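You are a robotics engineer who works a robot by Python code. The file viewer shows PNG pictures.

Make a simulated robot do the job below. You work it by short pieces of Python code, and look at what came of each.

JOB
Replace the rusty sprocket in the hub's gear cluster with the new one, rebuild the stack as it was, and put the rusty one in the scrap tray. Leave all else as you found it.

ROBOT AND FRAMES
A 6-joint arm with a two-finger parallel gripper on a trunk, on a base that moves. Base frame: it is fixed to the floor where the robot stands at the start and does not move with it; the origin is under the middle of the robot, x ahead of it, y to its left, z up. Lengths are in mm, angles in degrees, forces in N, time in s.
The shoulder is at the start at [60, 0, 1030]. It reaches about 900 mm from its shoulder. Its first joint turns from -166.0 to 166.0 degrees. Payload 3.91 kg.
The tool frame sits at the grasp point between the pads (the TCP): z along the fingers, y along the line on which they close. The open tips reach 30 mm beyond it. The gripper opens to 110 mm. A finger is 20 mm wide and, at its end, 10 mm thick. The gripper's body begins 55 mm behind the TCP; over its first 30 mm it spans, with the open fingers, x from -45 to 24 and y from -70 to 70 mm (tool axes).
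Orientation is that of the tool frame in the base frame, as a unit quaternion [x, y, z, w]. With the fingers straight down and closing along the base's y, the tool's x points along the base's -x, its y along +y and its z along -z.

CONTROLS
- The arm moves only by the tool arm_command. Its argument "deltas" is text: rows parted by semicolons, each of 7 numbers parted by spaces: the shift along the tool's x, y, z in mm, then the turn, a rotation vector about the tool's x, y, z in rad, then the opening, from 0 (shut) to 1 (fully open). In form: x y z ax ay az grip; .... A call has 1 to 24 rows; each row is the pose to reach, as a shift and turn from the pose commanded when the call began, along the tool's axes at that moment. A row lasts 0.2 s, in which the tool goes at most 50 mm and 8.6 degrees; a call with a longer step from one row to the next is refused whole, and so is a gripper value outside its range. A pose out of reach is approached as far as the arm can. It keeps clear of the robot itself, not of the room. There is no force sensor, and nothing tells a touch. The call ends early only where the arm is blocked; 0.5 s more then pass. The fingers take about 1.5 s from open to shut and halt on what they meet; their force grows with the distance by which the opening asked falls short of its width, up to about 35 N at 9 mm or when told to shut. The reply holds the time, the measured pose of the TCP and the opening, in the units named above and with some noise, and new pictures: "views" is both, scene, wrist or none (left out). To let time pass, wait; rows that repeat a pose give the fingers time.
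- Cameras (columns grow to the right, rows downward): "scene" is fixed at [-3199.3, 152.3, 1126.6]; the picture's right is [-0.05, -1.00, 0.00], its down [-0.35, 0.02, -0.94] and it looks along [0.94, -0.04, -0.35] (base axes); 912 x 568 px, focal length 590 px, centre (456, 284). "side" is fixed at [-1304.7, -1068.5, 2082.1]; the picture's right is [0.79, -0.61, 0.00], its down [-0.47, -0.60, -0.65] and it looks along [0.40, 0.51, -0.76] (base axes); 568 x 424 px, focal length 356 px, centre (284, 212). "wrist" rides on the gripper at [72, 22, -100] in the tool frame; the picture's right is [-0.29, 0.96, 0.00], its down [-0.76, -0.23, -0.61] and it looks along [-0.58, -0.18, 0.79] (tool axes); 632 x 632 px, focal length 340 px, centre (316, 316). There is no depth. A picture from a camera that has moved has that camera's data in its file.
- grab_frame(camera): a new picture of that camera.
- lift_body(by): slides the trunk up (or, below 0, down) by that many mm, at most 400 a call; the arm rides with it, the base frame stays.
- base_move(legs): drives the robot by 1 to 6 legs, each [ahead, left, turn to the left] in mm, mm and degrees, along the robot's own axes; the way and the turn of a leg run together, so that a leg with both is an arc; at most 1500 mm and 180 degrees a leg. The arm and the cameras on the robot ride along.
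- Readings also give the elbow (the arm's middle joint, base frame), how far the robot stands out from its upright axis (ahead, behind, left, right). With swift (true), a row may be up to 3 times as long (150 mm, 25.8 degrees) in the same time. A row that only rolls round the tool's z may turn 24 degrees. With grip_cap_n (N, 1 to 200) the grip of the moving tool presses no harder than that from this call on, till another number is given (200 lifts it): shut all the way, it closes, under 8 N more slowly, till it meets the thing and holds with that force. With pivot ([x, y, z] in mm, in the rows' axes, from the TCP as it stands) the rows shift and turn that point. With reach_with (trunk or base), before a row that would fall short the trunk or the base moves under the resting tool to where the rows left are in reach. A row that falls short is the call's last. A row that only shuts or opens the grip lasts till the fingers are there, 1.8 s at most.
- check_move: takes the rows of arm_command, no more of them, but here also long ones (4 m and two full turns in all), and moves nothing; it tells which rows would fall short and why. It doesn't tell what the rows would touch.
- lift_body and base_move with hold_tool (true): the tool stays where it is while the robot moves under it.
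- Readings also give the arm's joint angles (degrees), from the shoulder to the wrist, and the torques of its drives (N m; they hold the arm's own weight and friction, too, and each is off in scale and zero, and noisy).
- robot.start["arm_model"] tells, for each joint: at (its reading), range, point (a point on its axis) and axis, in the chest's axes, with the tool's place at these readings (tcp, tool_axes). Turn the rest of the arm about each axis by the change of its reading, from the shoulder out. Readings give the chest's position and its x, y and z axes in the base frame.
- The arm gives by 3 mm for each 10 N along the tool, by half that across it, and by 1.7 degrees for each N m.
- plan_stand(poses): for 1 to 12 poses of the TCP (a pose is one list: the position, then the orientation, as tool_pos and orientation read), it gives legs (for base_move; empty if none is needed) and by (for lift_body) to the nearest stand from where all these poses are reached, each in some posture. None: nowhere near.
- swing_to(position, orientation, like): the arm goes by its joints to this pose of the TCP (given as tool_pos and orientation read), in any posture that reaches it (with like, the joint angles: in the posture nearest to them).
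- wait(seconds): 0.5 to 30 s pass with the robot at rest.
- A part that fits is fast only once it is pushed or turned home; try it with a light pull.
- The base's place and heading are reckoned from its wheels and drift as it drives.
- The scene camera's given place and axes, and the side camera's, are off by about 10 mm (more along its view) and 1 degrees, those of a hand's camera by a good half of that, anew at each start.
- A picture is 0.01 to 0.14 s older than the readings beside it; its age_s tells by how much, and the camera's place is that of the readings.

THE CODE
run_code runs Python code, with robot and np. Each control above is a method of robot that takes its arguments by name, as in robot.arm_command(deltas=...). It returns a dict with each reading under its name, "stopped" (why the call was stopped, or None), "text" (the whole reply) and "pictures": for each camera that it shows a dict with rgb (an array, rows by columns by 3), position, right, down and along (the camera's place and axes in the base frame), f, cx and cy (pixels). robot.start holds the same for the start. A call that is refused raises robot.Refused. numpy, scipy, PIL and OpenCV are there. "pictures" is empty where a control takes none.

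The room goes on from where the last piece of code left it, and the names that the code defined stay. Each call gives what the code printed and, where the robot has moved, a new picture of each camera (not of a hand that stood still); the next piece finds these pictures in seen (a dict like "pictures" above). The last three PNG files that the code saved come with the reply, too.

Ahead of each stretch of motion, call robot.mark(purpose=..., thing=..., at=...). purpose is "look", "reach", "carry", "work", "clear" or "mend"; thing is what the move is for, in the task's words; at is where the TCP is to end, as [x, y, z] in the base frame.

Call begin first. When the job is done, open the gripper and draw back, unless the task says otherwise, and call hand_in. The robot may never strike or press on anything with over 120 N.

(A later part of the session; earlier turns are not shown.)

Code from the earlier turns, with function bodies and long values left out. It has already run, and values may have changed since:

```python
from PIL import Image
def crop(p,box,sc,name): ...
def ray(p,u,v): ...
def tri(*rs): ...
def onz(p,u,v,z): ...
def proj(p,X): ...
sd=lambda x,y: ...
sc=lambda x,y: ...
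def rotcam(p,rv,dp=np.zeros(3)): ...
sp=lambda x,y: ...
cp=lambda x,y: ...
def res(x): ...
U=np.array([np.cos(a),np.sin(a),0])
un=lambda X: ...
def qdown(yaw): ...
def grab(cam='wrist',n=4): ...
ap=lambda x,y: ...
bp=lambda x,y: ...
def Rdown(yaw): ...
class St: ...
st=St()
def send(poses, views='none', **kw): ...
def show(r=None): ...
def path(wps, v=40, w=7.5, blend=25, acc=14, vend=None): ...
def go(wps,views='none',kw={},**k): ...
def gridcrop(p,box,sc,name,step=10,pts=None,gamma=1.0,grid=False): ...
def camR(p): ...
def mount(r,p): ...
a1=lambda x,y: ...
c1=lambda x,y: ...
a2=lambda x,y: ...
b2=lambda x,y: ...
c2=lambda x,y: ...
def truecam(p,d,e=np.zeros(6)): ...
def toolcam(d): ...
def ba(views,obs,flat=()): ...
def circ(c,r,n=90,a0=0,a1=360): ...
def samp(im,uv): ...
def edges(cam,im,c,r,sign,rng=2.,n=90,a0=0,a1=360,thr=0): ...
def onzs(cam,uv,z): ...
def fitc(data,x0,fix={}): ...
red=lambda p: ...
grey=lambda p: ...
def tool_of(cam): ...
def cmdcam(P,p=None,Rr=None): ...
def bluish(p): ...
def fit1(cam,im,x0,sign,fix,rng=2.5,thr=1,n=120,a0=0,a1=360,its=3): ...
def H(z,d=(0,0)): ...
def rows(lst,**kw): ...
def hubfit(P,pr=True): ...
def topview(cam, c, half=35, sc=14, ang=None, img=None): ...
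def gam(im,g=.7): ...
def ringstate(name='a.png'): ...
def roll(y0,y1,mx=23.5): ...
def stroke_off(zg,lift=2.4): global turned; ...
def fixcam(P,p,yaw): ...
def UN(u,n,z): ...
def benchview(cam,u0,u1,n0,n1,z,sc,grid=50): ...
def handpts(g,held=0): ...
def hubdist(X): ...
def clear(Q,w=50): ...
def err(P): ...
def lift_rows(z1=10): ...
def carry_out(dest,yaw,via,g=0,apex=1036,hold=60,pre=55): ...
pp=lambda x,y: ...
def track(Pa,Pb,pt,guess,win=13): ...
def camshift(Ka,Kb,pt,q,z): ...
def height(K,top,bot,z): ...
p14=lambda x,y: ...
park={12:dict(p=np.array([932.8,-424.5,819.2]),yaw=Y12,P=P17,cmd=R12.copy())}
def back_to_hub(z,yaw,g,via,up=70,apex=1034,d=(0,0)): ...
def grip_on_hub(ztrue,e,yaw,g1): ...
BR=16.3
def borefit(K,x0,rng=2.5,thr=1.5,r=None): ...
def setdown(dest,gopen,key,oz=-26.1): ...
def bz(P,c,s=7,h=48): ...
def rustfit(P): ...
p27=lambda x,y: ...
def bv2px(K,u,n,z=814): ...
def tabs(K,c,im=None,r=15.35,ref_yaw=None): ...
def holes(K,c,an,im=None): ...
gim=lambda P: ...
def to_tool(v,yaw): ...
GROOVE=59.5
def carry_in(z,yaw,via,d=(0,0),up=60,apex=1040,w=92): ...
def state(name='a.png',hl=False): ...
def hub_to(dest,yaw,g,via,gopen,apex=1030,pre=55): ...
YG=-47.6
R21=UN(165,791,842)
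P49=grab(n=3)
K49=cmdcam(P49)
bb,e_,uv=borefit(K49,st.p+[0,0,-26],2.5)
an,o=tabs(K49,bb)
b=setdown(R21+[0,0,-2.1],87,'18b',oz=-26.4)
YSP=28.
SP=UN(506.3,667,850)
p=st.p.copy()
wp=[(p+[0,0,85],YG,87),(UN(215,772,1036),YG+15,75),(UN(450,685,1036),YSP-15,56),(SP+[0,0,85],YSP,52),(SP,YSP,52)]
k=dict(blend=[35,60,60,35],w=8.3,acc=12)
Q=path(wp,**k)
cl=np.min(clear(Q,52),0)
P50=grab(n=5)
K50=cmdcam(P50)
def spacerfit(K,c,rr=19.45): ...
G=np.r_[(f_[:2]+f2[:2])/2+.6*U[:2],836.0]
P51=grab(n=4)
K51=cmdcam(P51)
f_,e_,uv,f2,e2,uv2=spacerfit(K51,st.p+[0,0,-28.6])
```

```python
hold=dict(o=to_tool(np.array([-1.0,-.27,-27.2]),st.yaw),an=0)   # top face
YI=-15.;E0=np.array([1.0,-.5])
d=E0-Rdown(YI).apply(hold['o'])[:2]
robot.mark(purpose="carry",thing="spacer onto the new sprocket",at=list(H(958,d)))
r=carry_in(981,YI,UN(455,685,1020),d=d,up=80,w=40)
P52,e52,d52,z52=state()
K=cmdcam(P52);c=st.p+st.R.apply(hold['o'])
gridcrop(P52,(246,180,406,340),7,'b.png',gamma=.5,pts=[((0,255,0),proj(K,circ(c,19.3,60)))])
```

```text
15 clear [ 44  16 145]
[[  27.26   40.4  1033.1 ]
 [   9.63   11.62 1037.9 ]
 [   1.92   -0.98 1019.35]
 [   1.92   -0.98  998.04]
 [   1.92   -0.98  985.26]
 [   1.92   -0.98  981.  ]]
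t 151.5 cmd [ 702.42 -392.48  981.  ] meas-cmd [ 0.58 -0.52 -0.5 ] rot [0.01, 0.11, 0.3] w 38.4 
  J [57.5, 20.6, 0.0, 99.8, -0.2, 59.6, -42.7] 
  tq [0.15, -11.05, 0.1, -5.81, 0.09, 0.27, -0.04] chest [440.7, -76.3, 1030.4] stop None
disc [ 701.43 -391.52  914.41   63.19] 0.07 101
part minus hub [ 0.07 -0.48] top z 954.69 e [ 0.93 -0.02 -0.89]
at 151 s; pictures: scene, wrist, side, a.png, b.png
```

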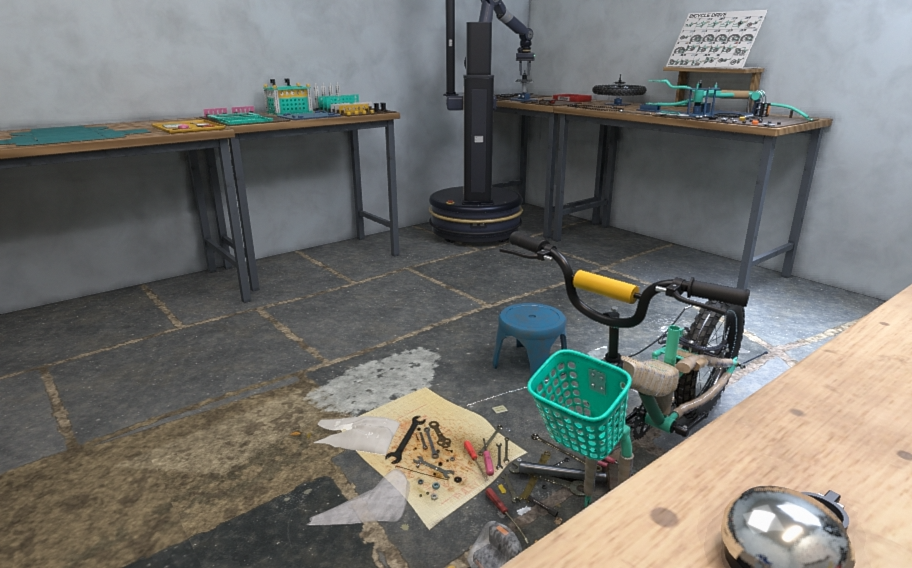

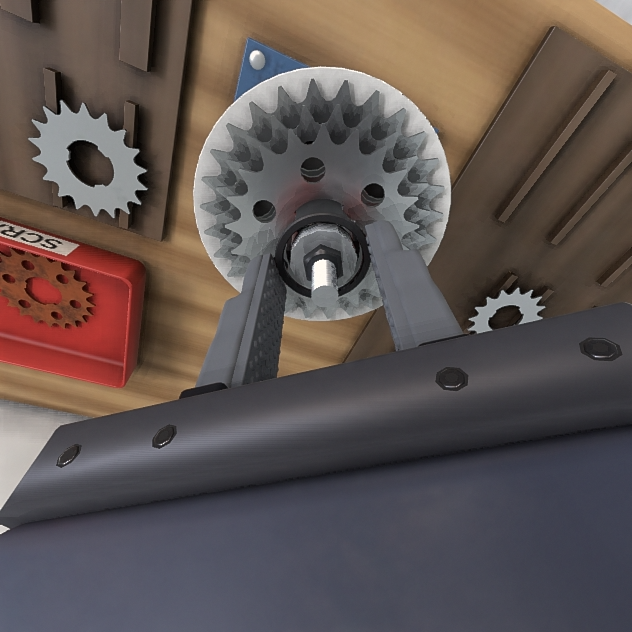

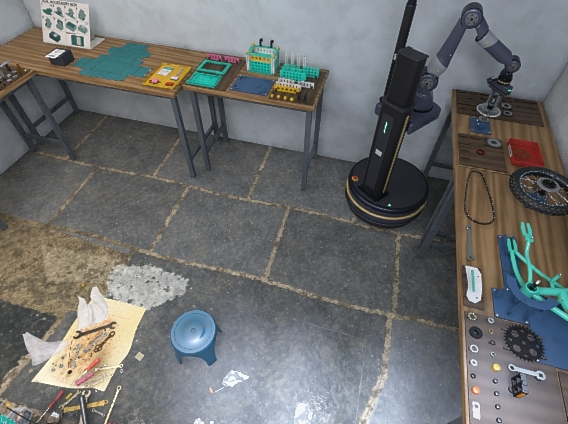

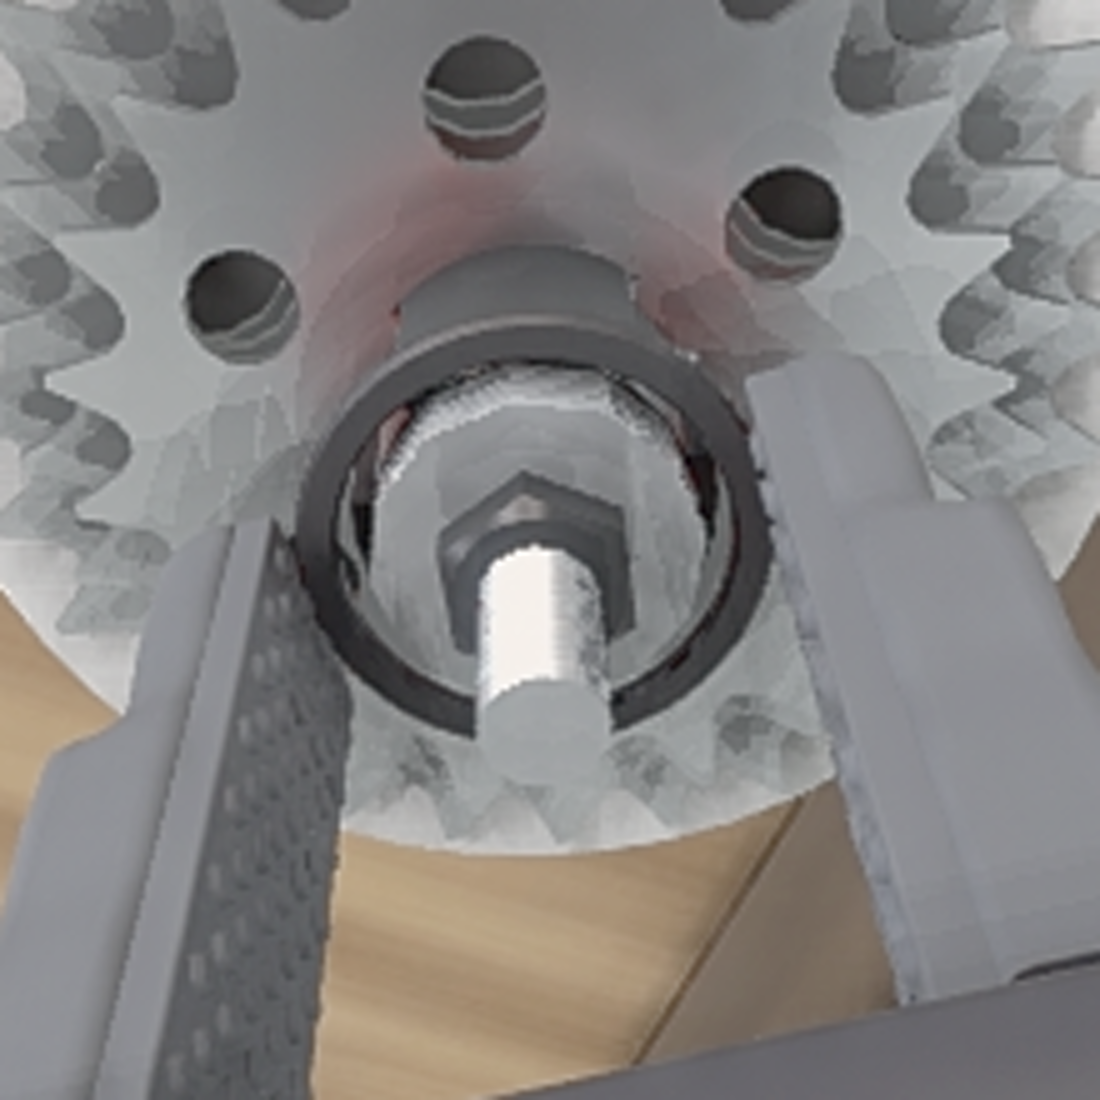

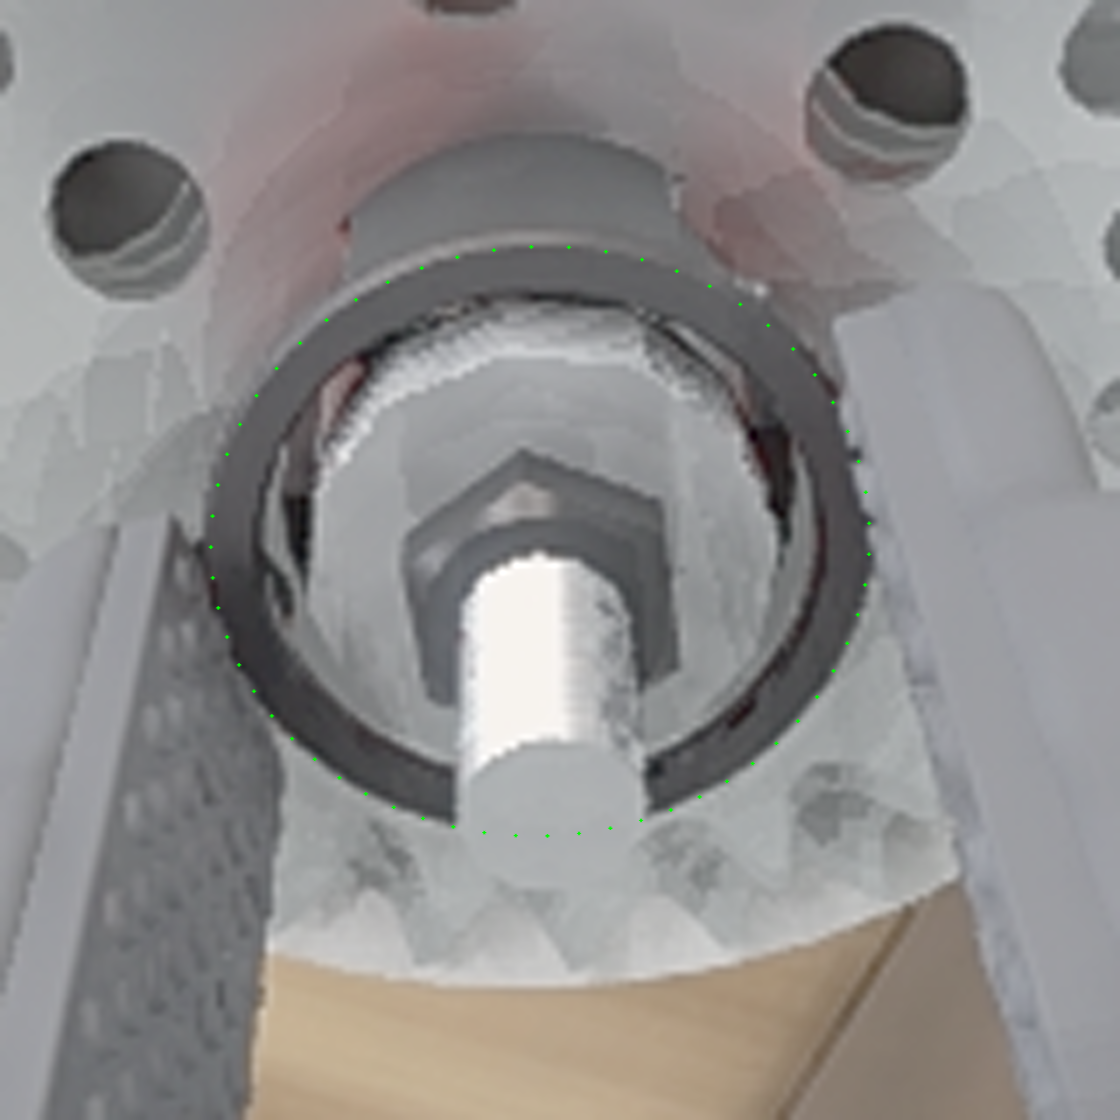

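```python
p=st.p+[-.05,.35,0];yw=st.yaw
r=rows([(p+[0,0,-dz],yw,0) for dz in (1.5,3.5,6,8.5)])
P53,e53,d53,z53=state()
K=cmdcam(P53);c=st.p+st.R.apply(hold['o'])
gridcrop(P53,(246,180,406,340),7,'b.png',gamma=.5,pts=[((0,255,0),proj(K,circ(c,19.3,60)))])
```

```text
t 152.5 cmd [ 702.37 -392.13  972.5 ] meas-cmd [-0.17  1.03 -0.7 ] rot [0.01, 0.11, 0.3] w 38.4 
  J [57.5, 21.4, 0.0, 100.5, -0.2, 58.2, -42.7] 
  tq [0.04, -11.64, 0.18, -5.24, 0.12, 0.13, -0.07] chest [440.7, -76.4, 1030.4] stop None
disc [ 701.56 -391.52  914.56   63.19] 0.09 100
part minus hub [-0.11 -0.13] top z 946.04 e [ 1.06 -0.02 -0.74]
at 153 s; pictures: scene, wrist, side, a.png, b.png
```

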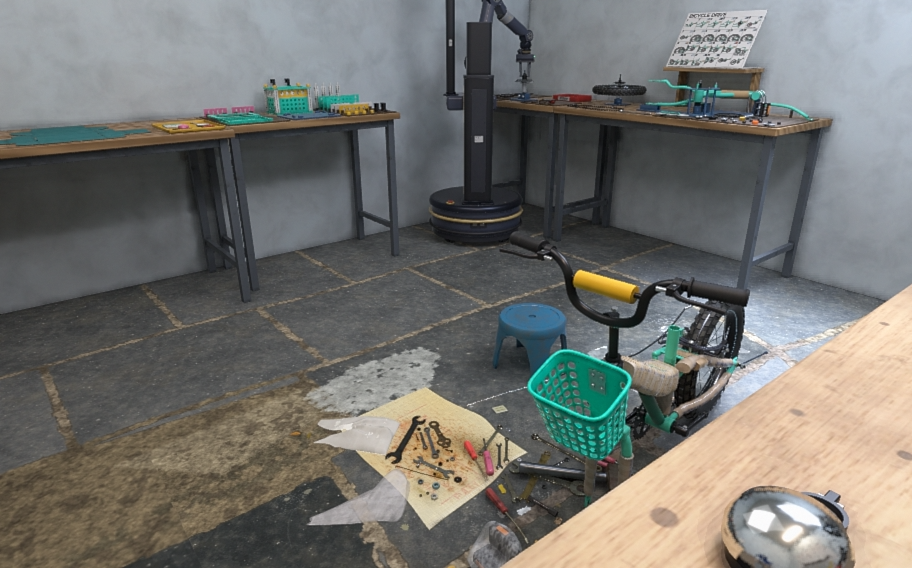

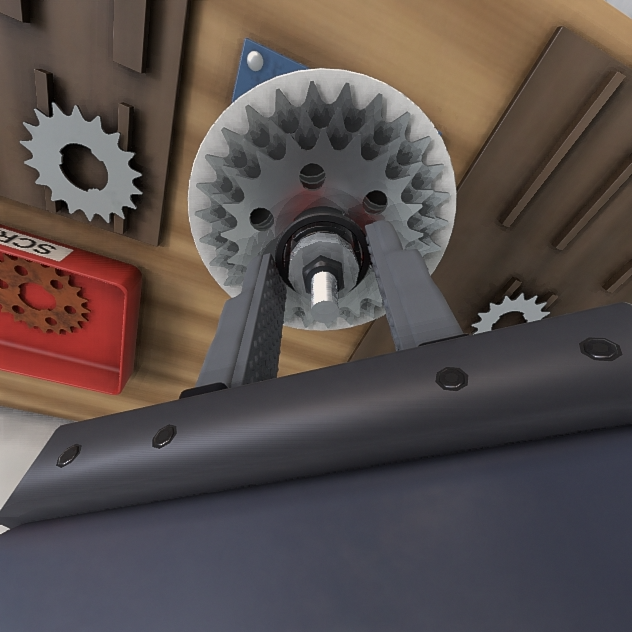

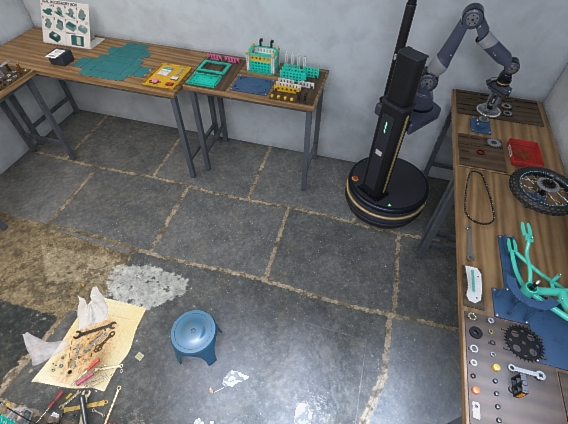

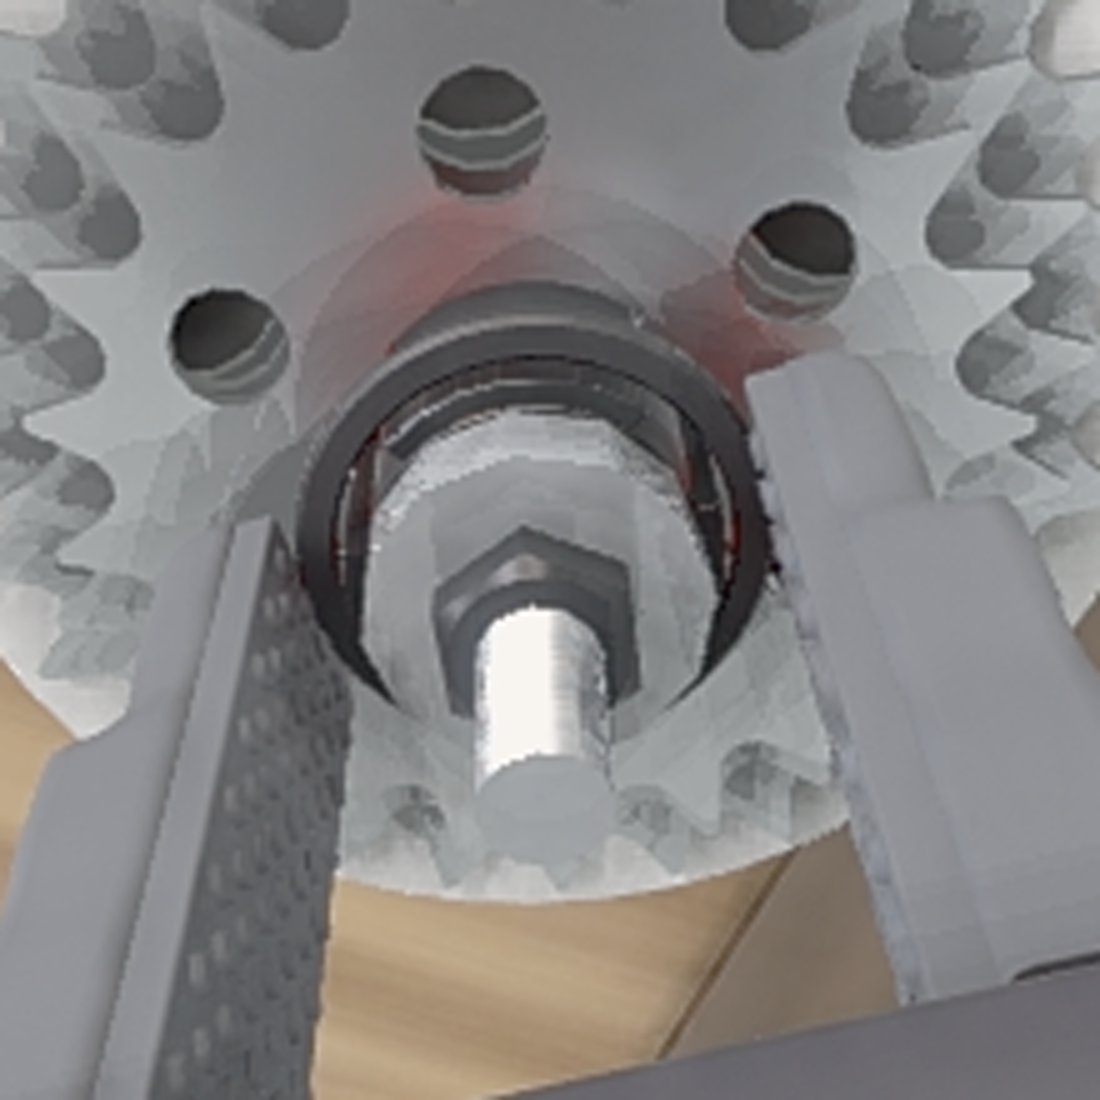

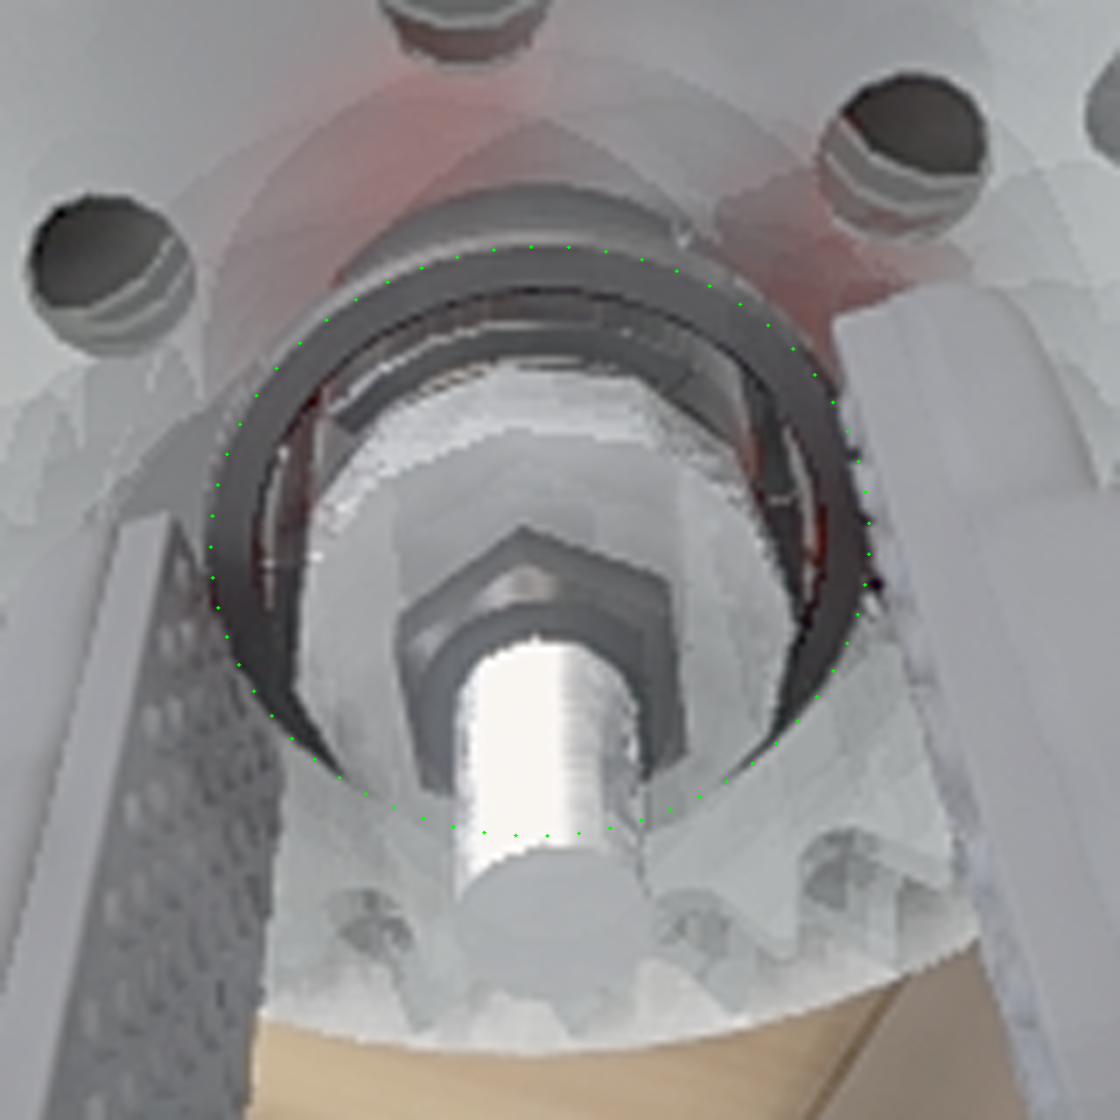

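```python
p=st.p.copy()
r=rows([(p+[0,0,-dz],yw,0) for dz in (3,8,12.5,14.6)]+[(p+[0,0,-14.6],yw,52)])
P54=grab(n=3);K54=fixcam(P54,st.p,st.yaw)
gridcrop(P54,(246,180,406,340),5,'b.png',gamma=.5,pts=[((0,255,0),proj(K54,circ(H(930.9),19.3,60)))])
YG=-47.8
dest=np.r_[park['18b']['p'][:2],847]
robot.mark(purpose="reach",thing="18-tooth sprocket",at=list(dest))
r=hub_to(dest,YG,89,UN(175,785,1015),56,pre=80)
P55=grab(n=4);K55=cmdcam(P55)
b,e_,uv=borefit(K55,park['18b']['p'],3);an,o=tabs(K55,b);print(un(b),b-st.p,e_,an)
```

```text
t 153.8 cmd [ 702.37 -392.13  957.9 ] meas-cmd [-1.07  0.43  1.  ] rot [0.01, 0.11, 0.3] w 51.4 
  J [57.6, 22.9, 0.0, 101.5, -0.2, 55.6, -42.7] 
  tq [0.22, -11.84, 0.21, -5.13, 0.11, 0.21, -0.07] chest [440.7, -76.4, 1030.4] stop None
13 clear [ 18  11 357]
t 156.8 cmd [ 609.36 -532.21  847.  ] meas-cmd [ 0.94 -2.49 -0.1 ] rot [0.31, -0.14, 0.15] w 88.7 
  J [76.7, 46.8, 0.0, 85.9, 0.1, 47.4, -29.1] 
  tq [0.15, -17.82, 0.07, -4.2, 0.1, 0.07, -0.07] chest [442.4, -77.1, 1029.9] stop None
[165.56 789.16 815.75] [ -1.69   2.18 -31.25] 0.05709138135339131 55.12237450622342
at 157 s; pictures: scene, wrist, side, b.png
```

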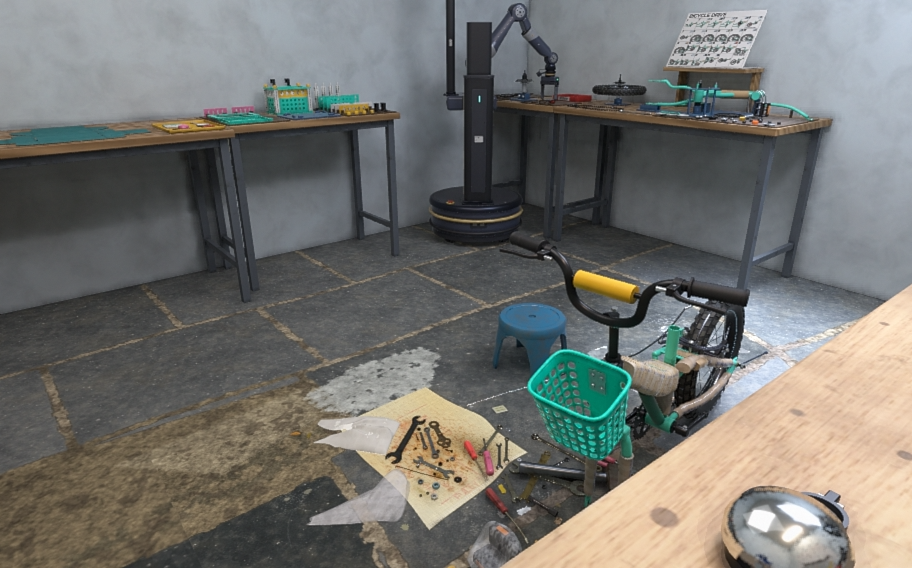

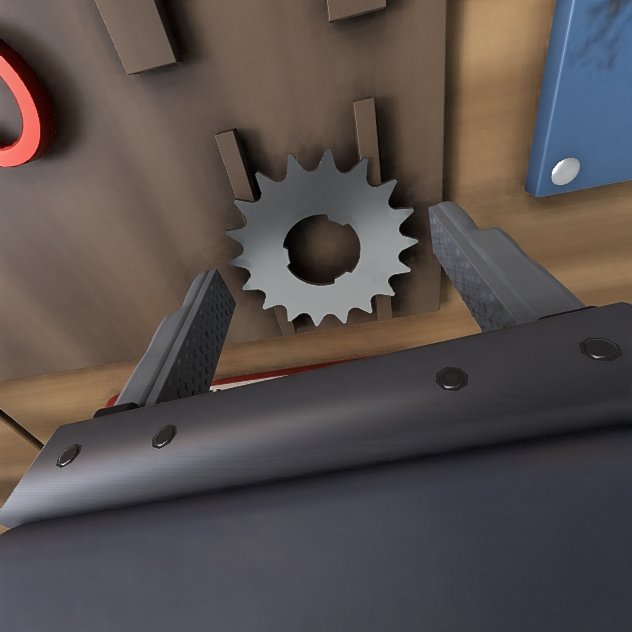

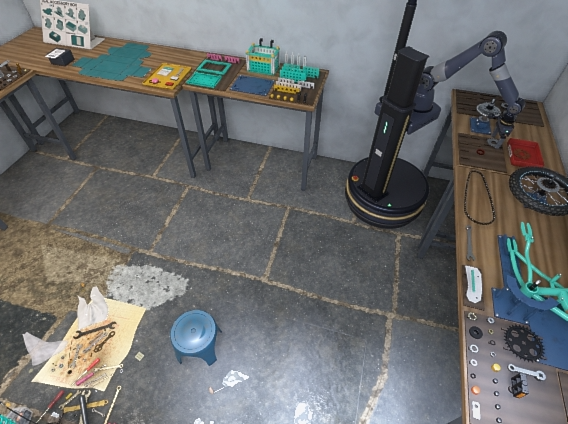

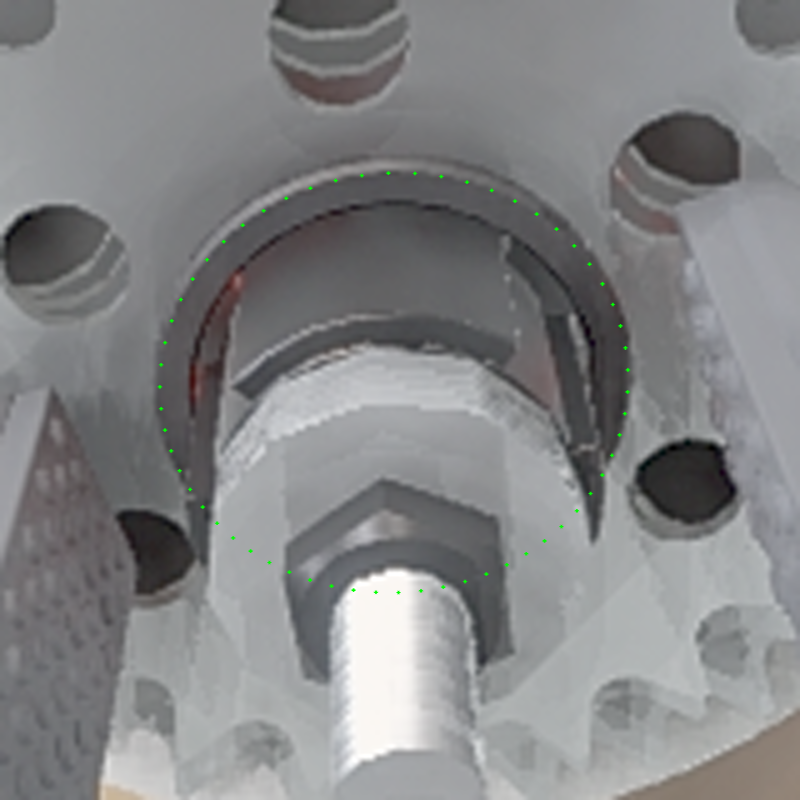

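```python
def pick(b,yaw,g1,wexp,key,depth=26.3):
    G=np.r_[b[:2],b[2]+depth];p0=st.p.copy()
    rows([(np.r_[G[:2],(p0[2]+G[2])/2+.5],yaw,(st.g+g1)/2),(G,yaw,g1),(G,yaw,0)])
    P=grab(n=4);K=cmdcam(P)
    bb,e_,uv=borefit(K,st.p+[0,0,-depth],2.5);an,o=tabs(K,bb);print('in hand',bb-st.p,round(e_,3),'an',an)
    assert abs(st.r['width']-wexp)<1.6
    gridcrop(P,(256,195,392,331),6,'c.png',gamma=.45)
    return dict(o=to_tool(bb-st.p,st.yaw),an=an-st.yaw,P=P,K=K)
robot.mark(purpose="reach",thing="18-tooth sprocket",at=list(b+[0,0,26.3]))
hold=pick(b,-47.7,86,76.3,18)
YI=GROOVE-hold['an'];d=E0-Rdown(YI).apply(hold['o'])[:2]
robot.mark(purpose="carry",thing="18-tooth sprocket onto the stack",at=list(H(959,d)))
r=carry_in(958.6-Rdown(YI).apply(hold['o'])[2],YI,UN(178,785,1022),d=d,up=95,w=77)
P56,e56,d56,z56=state()
def overlay(P,name='b.png'):
    K=cmdcam(P);c=st.p+st.R.apply(hold['o'])
    gridcrop(P,(246,180,406,340),7,name,gamma=.55,pts=[((0,255,0),proj(K,circ(c,BR,60)))])
overlay(P56)
```

```text
t 158.3 cmd [ 607.67 -530.03  842.05] meas-cmd [-0.47 -1.07 -0.95] rot [0.31, -0.14, 0.05] w 76.2 
  J [76.9, 47.0, 0.0, 86.7, 0.1, 46.4, -29.3] 
  tq [0.12, -16.93, 0.11, -4.08, 0.1, 0.19, -0.12] chest [442.3, -77.0, 1029.9] stop None
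in hand [  0.97  -0.94 -27.04] 0.047 an 55.13946384353644
15 clear [ 17  22 299]
[[ -27.8   -41.28 1034.15]
 [  -9.59  -13.97 1037.99]
 [  -0.04    0.37 1022.82]
 [  -0.04    0.37 1002.16]
 [  -0.04    0.37  989.77]
 [  -0.04    0.37  985.64]]
t 161.8 cmd [ 700.46 -391.13  985.64] meas-cmd [-0.66 -1.97 -0.14] rot [0.26, 0.02, 0.27] w 76.2 
  J [57.9, 20.0, 0.0, 99.6, 0.2, 60.5, -14.7] 
  tq [0.44, -11.74, 0.45, -5.85, 0.07, 0.21, -0.04] chest [441.1, -75.3, 1029.7] stop None
disc [ 700.48 -391.23  914.61   63.19] 0.05 77
part minus hub [ 1.02 -0.77] top z 959.29 e [-0.02  0.27 -0.69]
at 162 s; pictures: scene, wrist, side, c.png, a.png, b.png
```

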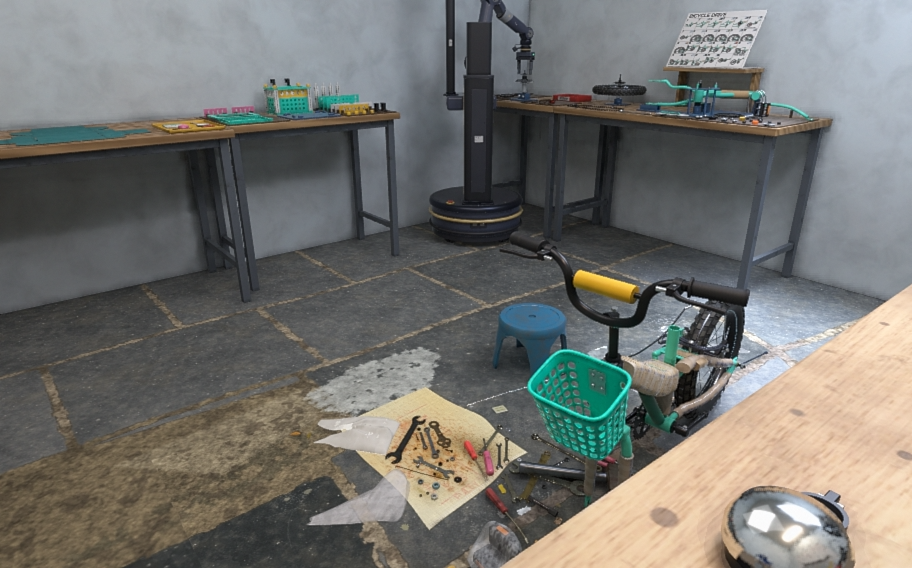

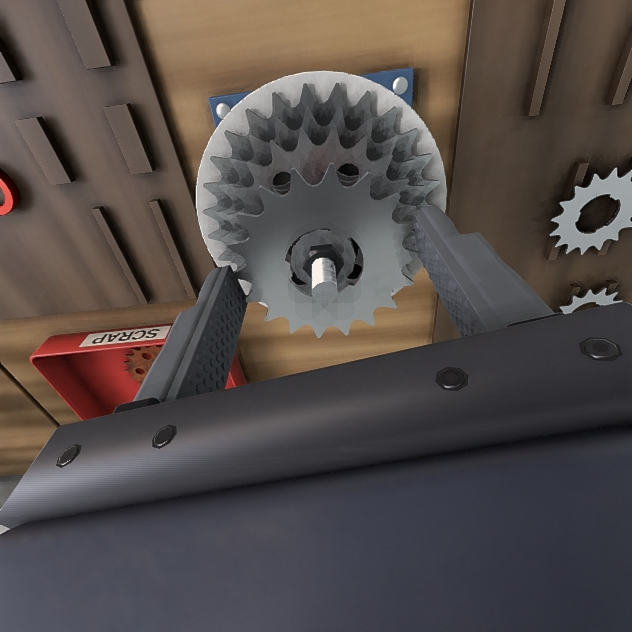

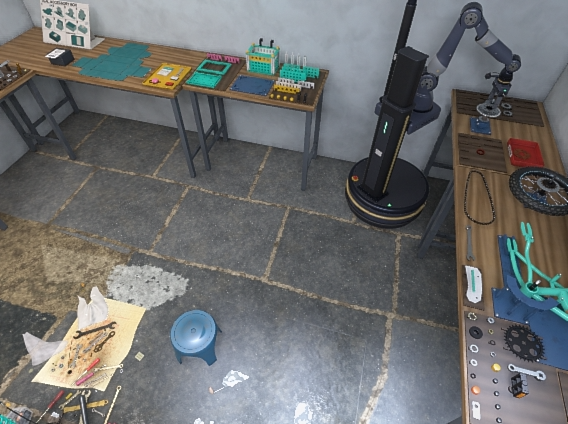

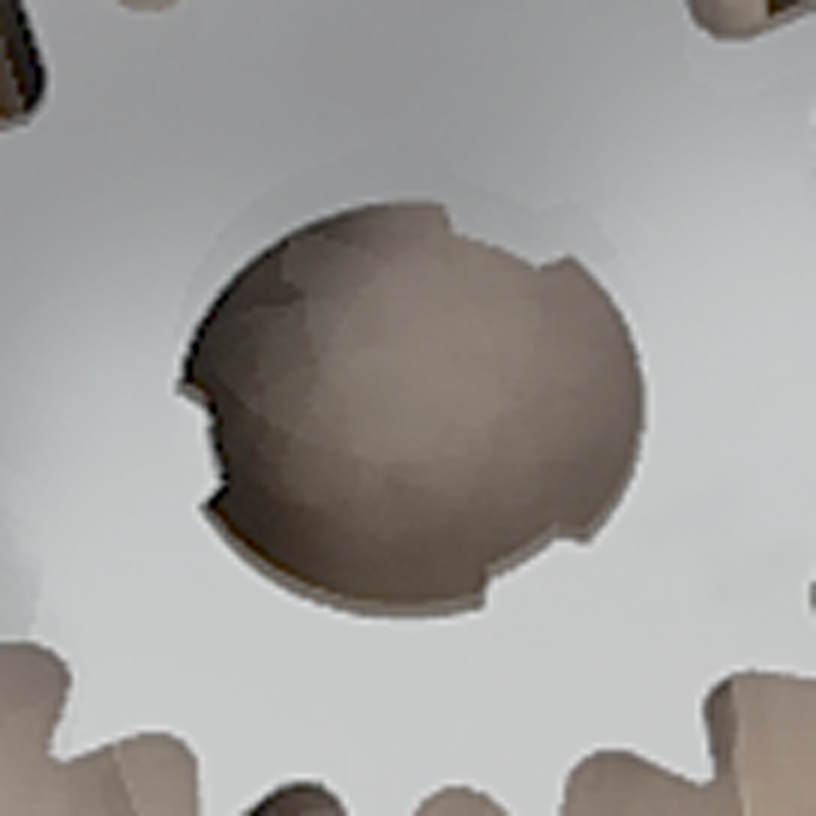

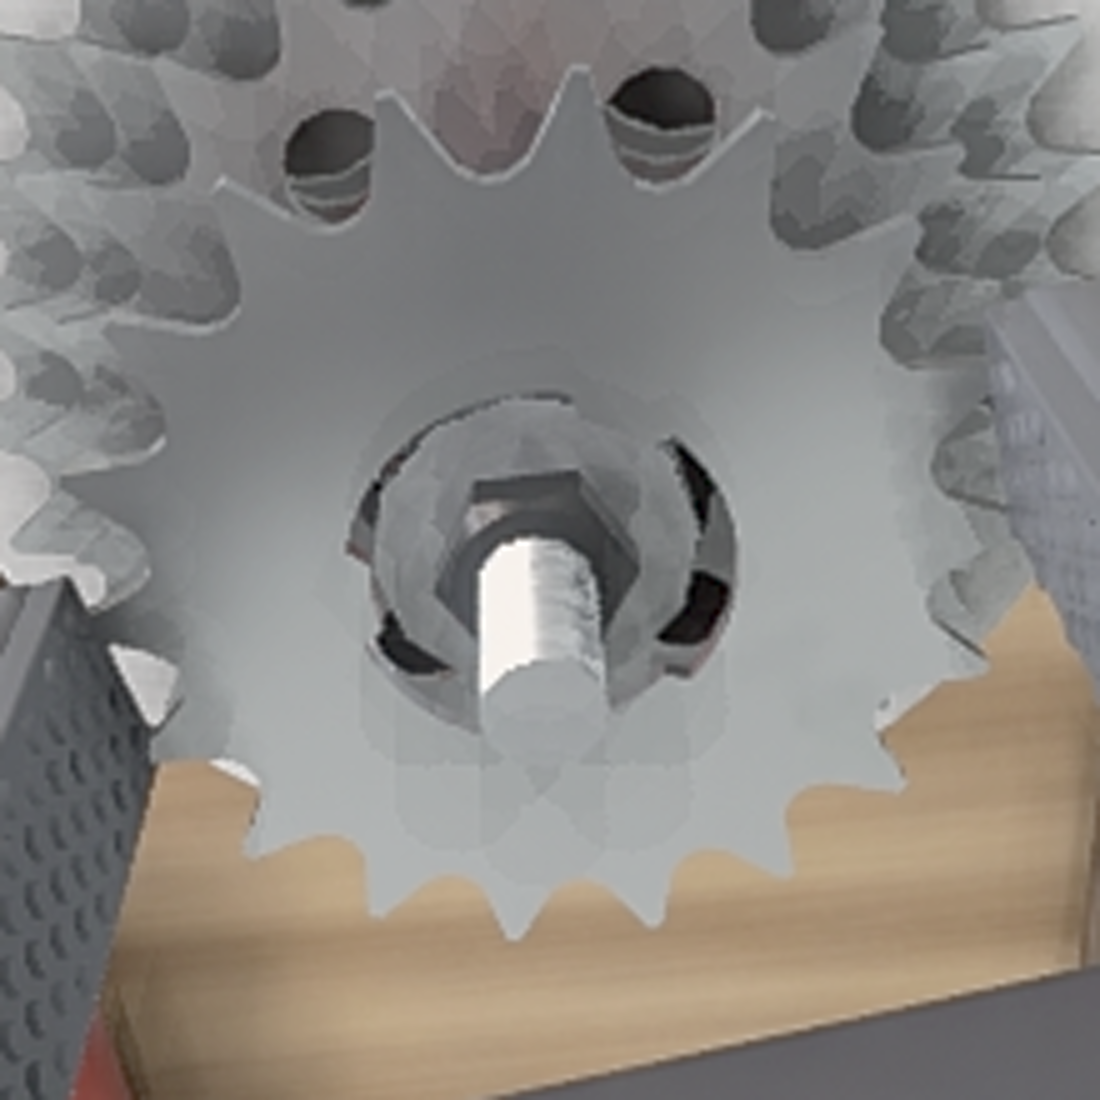

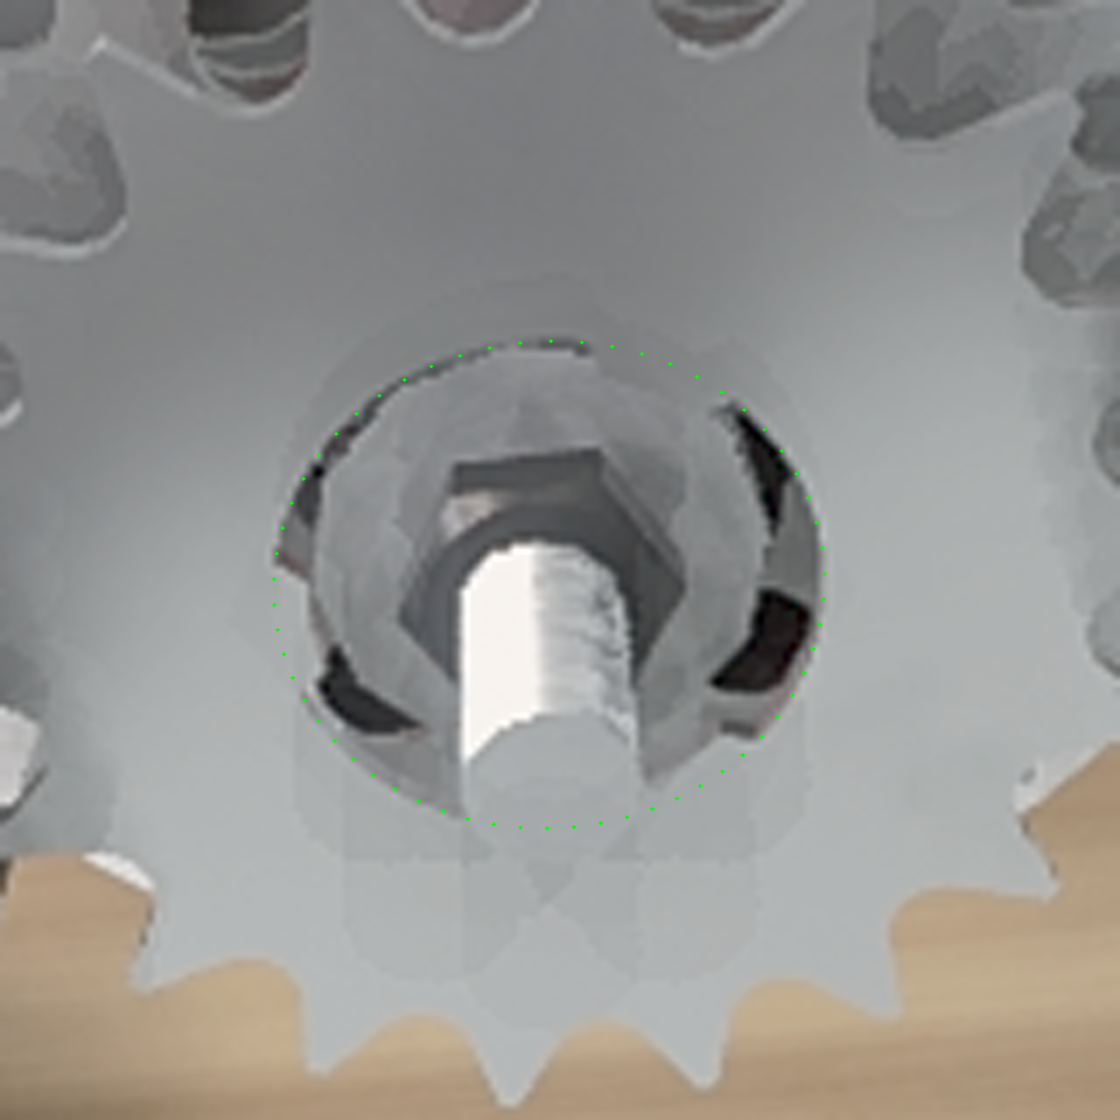

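```python
print(st.p,st.yaw,st.g,hold)
r=state()
```

```text
[ 700.46 -391.13  985.64] -43.339463843536436 0.0 {'o': array([-1.35,  0.08, 27.04]), 'an': np.float64(102.83946384353644), 'P': {'position': array([ 574.4, -462.6,  942.2]), 'right': array([0.9 , 0.43, 0.  ]), 'down': array([ 0.34, -0.72,  0.6 ]), 'along': array([ 0.26, -0.54, -0.8 ]), 'f': 340.0, 'cx': 316.0, 'cy': 316.0, 'age_s': 0.045, 'rgb': array([[[118, 107, 103],
        [116, 105, 101],
        [116, 105, 101],
        ...,
        [ 67,  88, 113],
        [ 69,  91, 117],
        [ 70,  94, 120]],

       [[117, 106, 102],
        [117, 105, 102],
        [116, 104, 101],
        ...,
        [ 68,  90, 117],
        [ 69,  92, 120],
        [ 70,  95, 122]],

       [[119, 107, 104],
        [118, 107, 103],
        [117, 106, 103],
        ...,
        [ 70,  92, 122],
        [ 70,  94, 124],
        [ 71,  97, 126]],

       ...,

       [[ 87,  88, 100],
        [ 87,  87, 100],
        [ 87,  87, 100],
        ...,
        [ 48,  49,  57],
        [ 48,  49,  58],
        [ 48,  49,  58]],

       [[ 87,  88, 100],
        [ 87,  88, 100],
        [ 87,  88, 100],
        ...,
        [ 48,  49,  57],
        [ 49,  49,  58],
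        [ 48,  48,  57]],

       [[ 87,  87, 100],
        [ 86,  87, 100],
        [ 87,  87, 100],
        ...,
        [ 48,  49,  56],
        [ 49,  49,  58],
        [ 48,  49,  57]]], shape=(632, 632, 3), dtype=uint8), 'r': {'stopped': None, 'text': 'taken', 'taken': '', 'pictures': {'wrist': {'position': array([ 574.4, -462.6,  942.2]), 'right': array([0.9 , 0.43, 0.  ]), 'down': array([ 0.34, -0.72,  0.6 ]), 'along': array([ 0.26, -0.54, -0.8 ]), 'f': 340.0, 'cx': 316.0, 'cy': 316.0, 'age_s': 0.045, 'rgb': array([[[115, 106, 101],
        [113, 103,  98],
        [114, 103,  99],
        ...,
        [ 65,  86, 111],
        [ 65,  88, 114],
        [ 67,  91, 118]],

       [[114, 104,  99],
        [114, 103,  99],
        [113, 103,  99],
        ...,
        [ 66,  87, 113],
        [ 67,  90, 117],
        [ 68,  93, 120]],

       [[116, 105, 101],
        [114, 104, 100],
        [114, 104, 100],
        ...,
        [ 68,  89, 119],
        [ 68,  91, 121],
        [ 70,  95, 124]],

       ...,

       [[ 85,  87,  97],
        [ 84,  86,  97],
        [ 85,  86,  97],
        ...,
        [ 46,  48,  55],
        [ 46,  48,  56],
        [ 47,  48,  57]],

       [[ 85,  86,  97],
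        [ 86,  87,  98],
        [ 83,  85,  96],
        ...,
        [ 48,  49,  56],
        [ 47,  48,  56],
        [ 46,  46,  55]],

       [[ 84,  85,  97],
        [ 83,  84,  96],
        [ 84,  85,  98],
        ...,
        [ 47,  48,  55],
        [ 47,  48,  56],
        [ 48,  48,  56]]], shape=(632, 632, 3), dtype=uint8)}}}}, 'K': {'position': array([ 575.23, -469.8 ,  939.66]), 'right': array([0.91, 0.43, 0.01]), 'down': array([ 0.33, -0.72,  0.61]), 'along': array([ 0.26, -0.55, -0.79]), 'f': 340.0, 'cx': 316.0, 'cy': 316.0, 'age_s': 0.045, 'rgb': array([[[118, 107, 103],
        [116, 105, 101],
        [116, 105, 101],
        ...,
        [ 67,  88, 113],
        [ 69,  91, 117],
        [ 70,  94, 120]],

       [[117, 106, 102],
        [117, 105, 102],
        [116, 104, 101],
        ...,
        [ 68,  90, 117],
        [ 69,  92, 120],
        [ 70,  95, 122]],

       [[119, 107, 104],
        [118, 107, 103],
        [117, 106, 103],
        ...,
        [ 70,  92, 122],
        [ 70,  94, 124],
        [ 71,  97, 126]],

       ...,

       [[ 87,  88, 100],
        [ 87,  87, 100],
        [ 87,  87, 100],
        ...,
        [ 48,  49,  57],
        [ 48,  49,  58],
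        [ 48,  49,  58]],

       [[ 87,  88, 100],
        [ 87,  88, 100],
        [ 87,  88, 100],
        ...,
        [ 48,  49,  57],
        [ 49,  49,  58],
        [ 48,  48,  57]],

       [[ 87,  87, 100],
        [ 86,  87, 100],
        [ 87,  87, 100],
        ...,
        [ 48,  49,  56],
        [ 49,  49,  58],
        [ 48,  49,  57]]], shape=(632, 632, 3), dtype=uint8), 'r': {'stopped': None, 'text': 'taken', 'taken': '', 'pictures': {'wrist': {'position': array([ 574.4, -462.6,  942.2]), 'right': array([0.9 , 0.43, 0.  ]), 'down': array([ 0.34, -0.72,  0.6 ]), 'along': array([ 0.26, -0.54, -0.8 ]), 'f': 340.0, 'cx': 316.0, 'cy': 316.0, 'age_s': 0.045, 'rgb': array([[[115, 106, 101],
        [113, 103,  98],
        [114, 103,  99],
        ...,
        [ 65,  86, 111],
        [ 65,  88, 114],
        [ 67,  91, 118]],

       [[114, 104,  99],
        [114, 103,  99],
        [113, 103,  99],
        ...,
        [ 66,  87, 113],
        [ 67,  90, 117],
        [ 68,  93, 120]],

       [[116, 105, 101],
        [114, 104, 100],
        [114, 104, 100],
        ...,
        [ 68,  89, 119],
        [ 68,  91, 121],
        [ 70,  95, 124]],

       ...,

       [[ 85,  87,  97],
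        [ 84,  86,  97],
        [ 85,  86,  97],
        ...,
        [ 46,  48,  55],
        [ 46,  48,  56],
        [ 47,  48,  57]],

       [[ 85,  86,  97],
        [ 86,  87,  98],
        [ 83,  85,  96],
        ...,
        [ 48,  49,  56],
        [ 47,  48,  56],
        [ 46,  46,  55]],

       [[ 84,  85,  97],
        [ 83,  84,  96],
        [ 84,  85,  98],
        ...,
        [ 47,  48,  55],
        [ 47,  48,  56],
        [ 48,  48,  56]]], shape=(632, 632, 3), dtype=uint8)}}}}}
disc [ 700.48 -391.23  914.6    63.19] 0.06 77
part minus hub [ 1.02 -0.77] top z 959.30 e [-0.02  0.27 -0.7 ]
at 162 s; pictures: a.png
```

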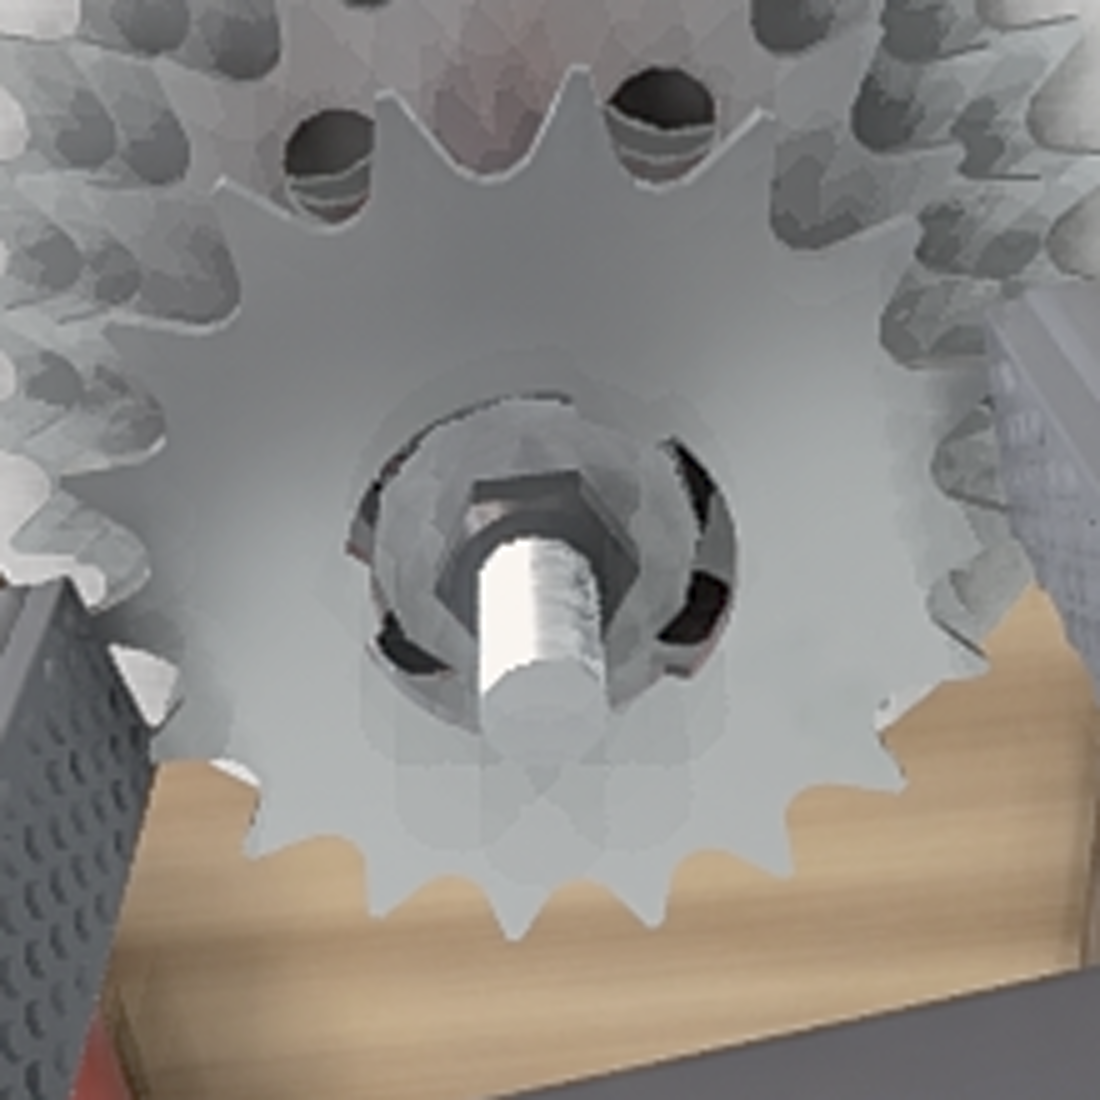

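```python
robot.mark(purpose="carry",thing="18-tooth sprocket",at=[699.6,-390.5,959.3])
p=st.p.copy();y=st.yaw
rows([(p+[-.7,.55,-1.5],y,0),(p+[-.85,.65,-5],y,0),(p+[-.85,.65,-8],y,0)])
r=state()
```

```text
t 162.7 cmd [ 699.61 -390.48  977.64] meas-cmd [ 0.79  0.38 -0.54] rot [0.21, -0.08, 0.27] w 76.2 
  J [57.9, 20.5, 0.0, 100.5, 0.2, 59.1, -14.7] 
  tq [0.1, -11.63, 0.25, -5.38, 0.08, 0.16, 0.0] chest [441.1, -75.4, 1029.7] stop None
disc [ 700.65 -391.97  913.92   63.19] 0.07 89
part minus hub [-0.    0.62] top z 951.98 e [ 0.15 -0.47 -1.38]
at 163 s; pictures: scene, wrist, side, a.png
```

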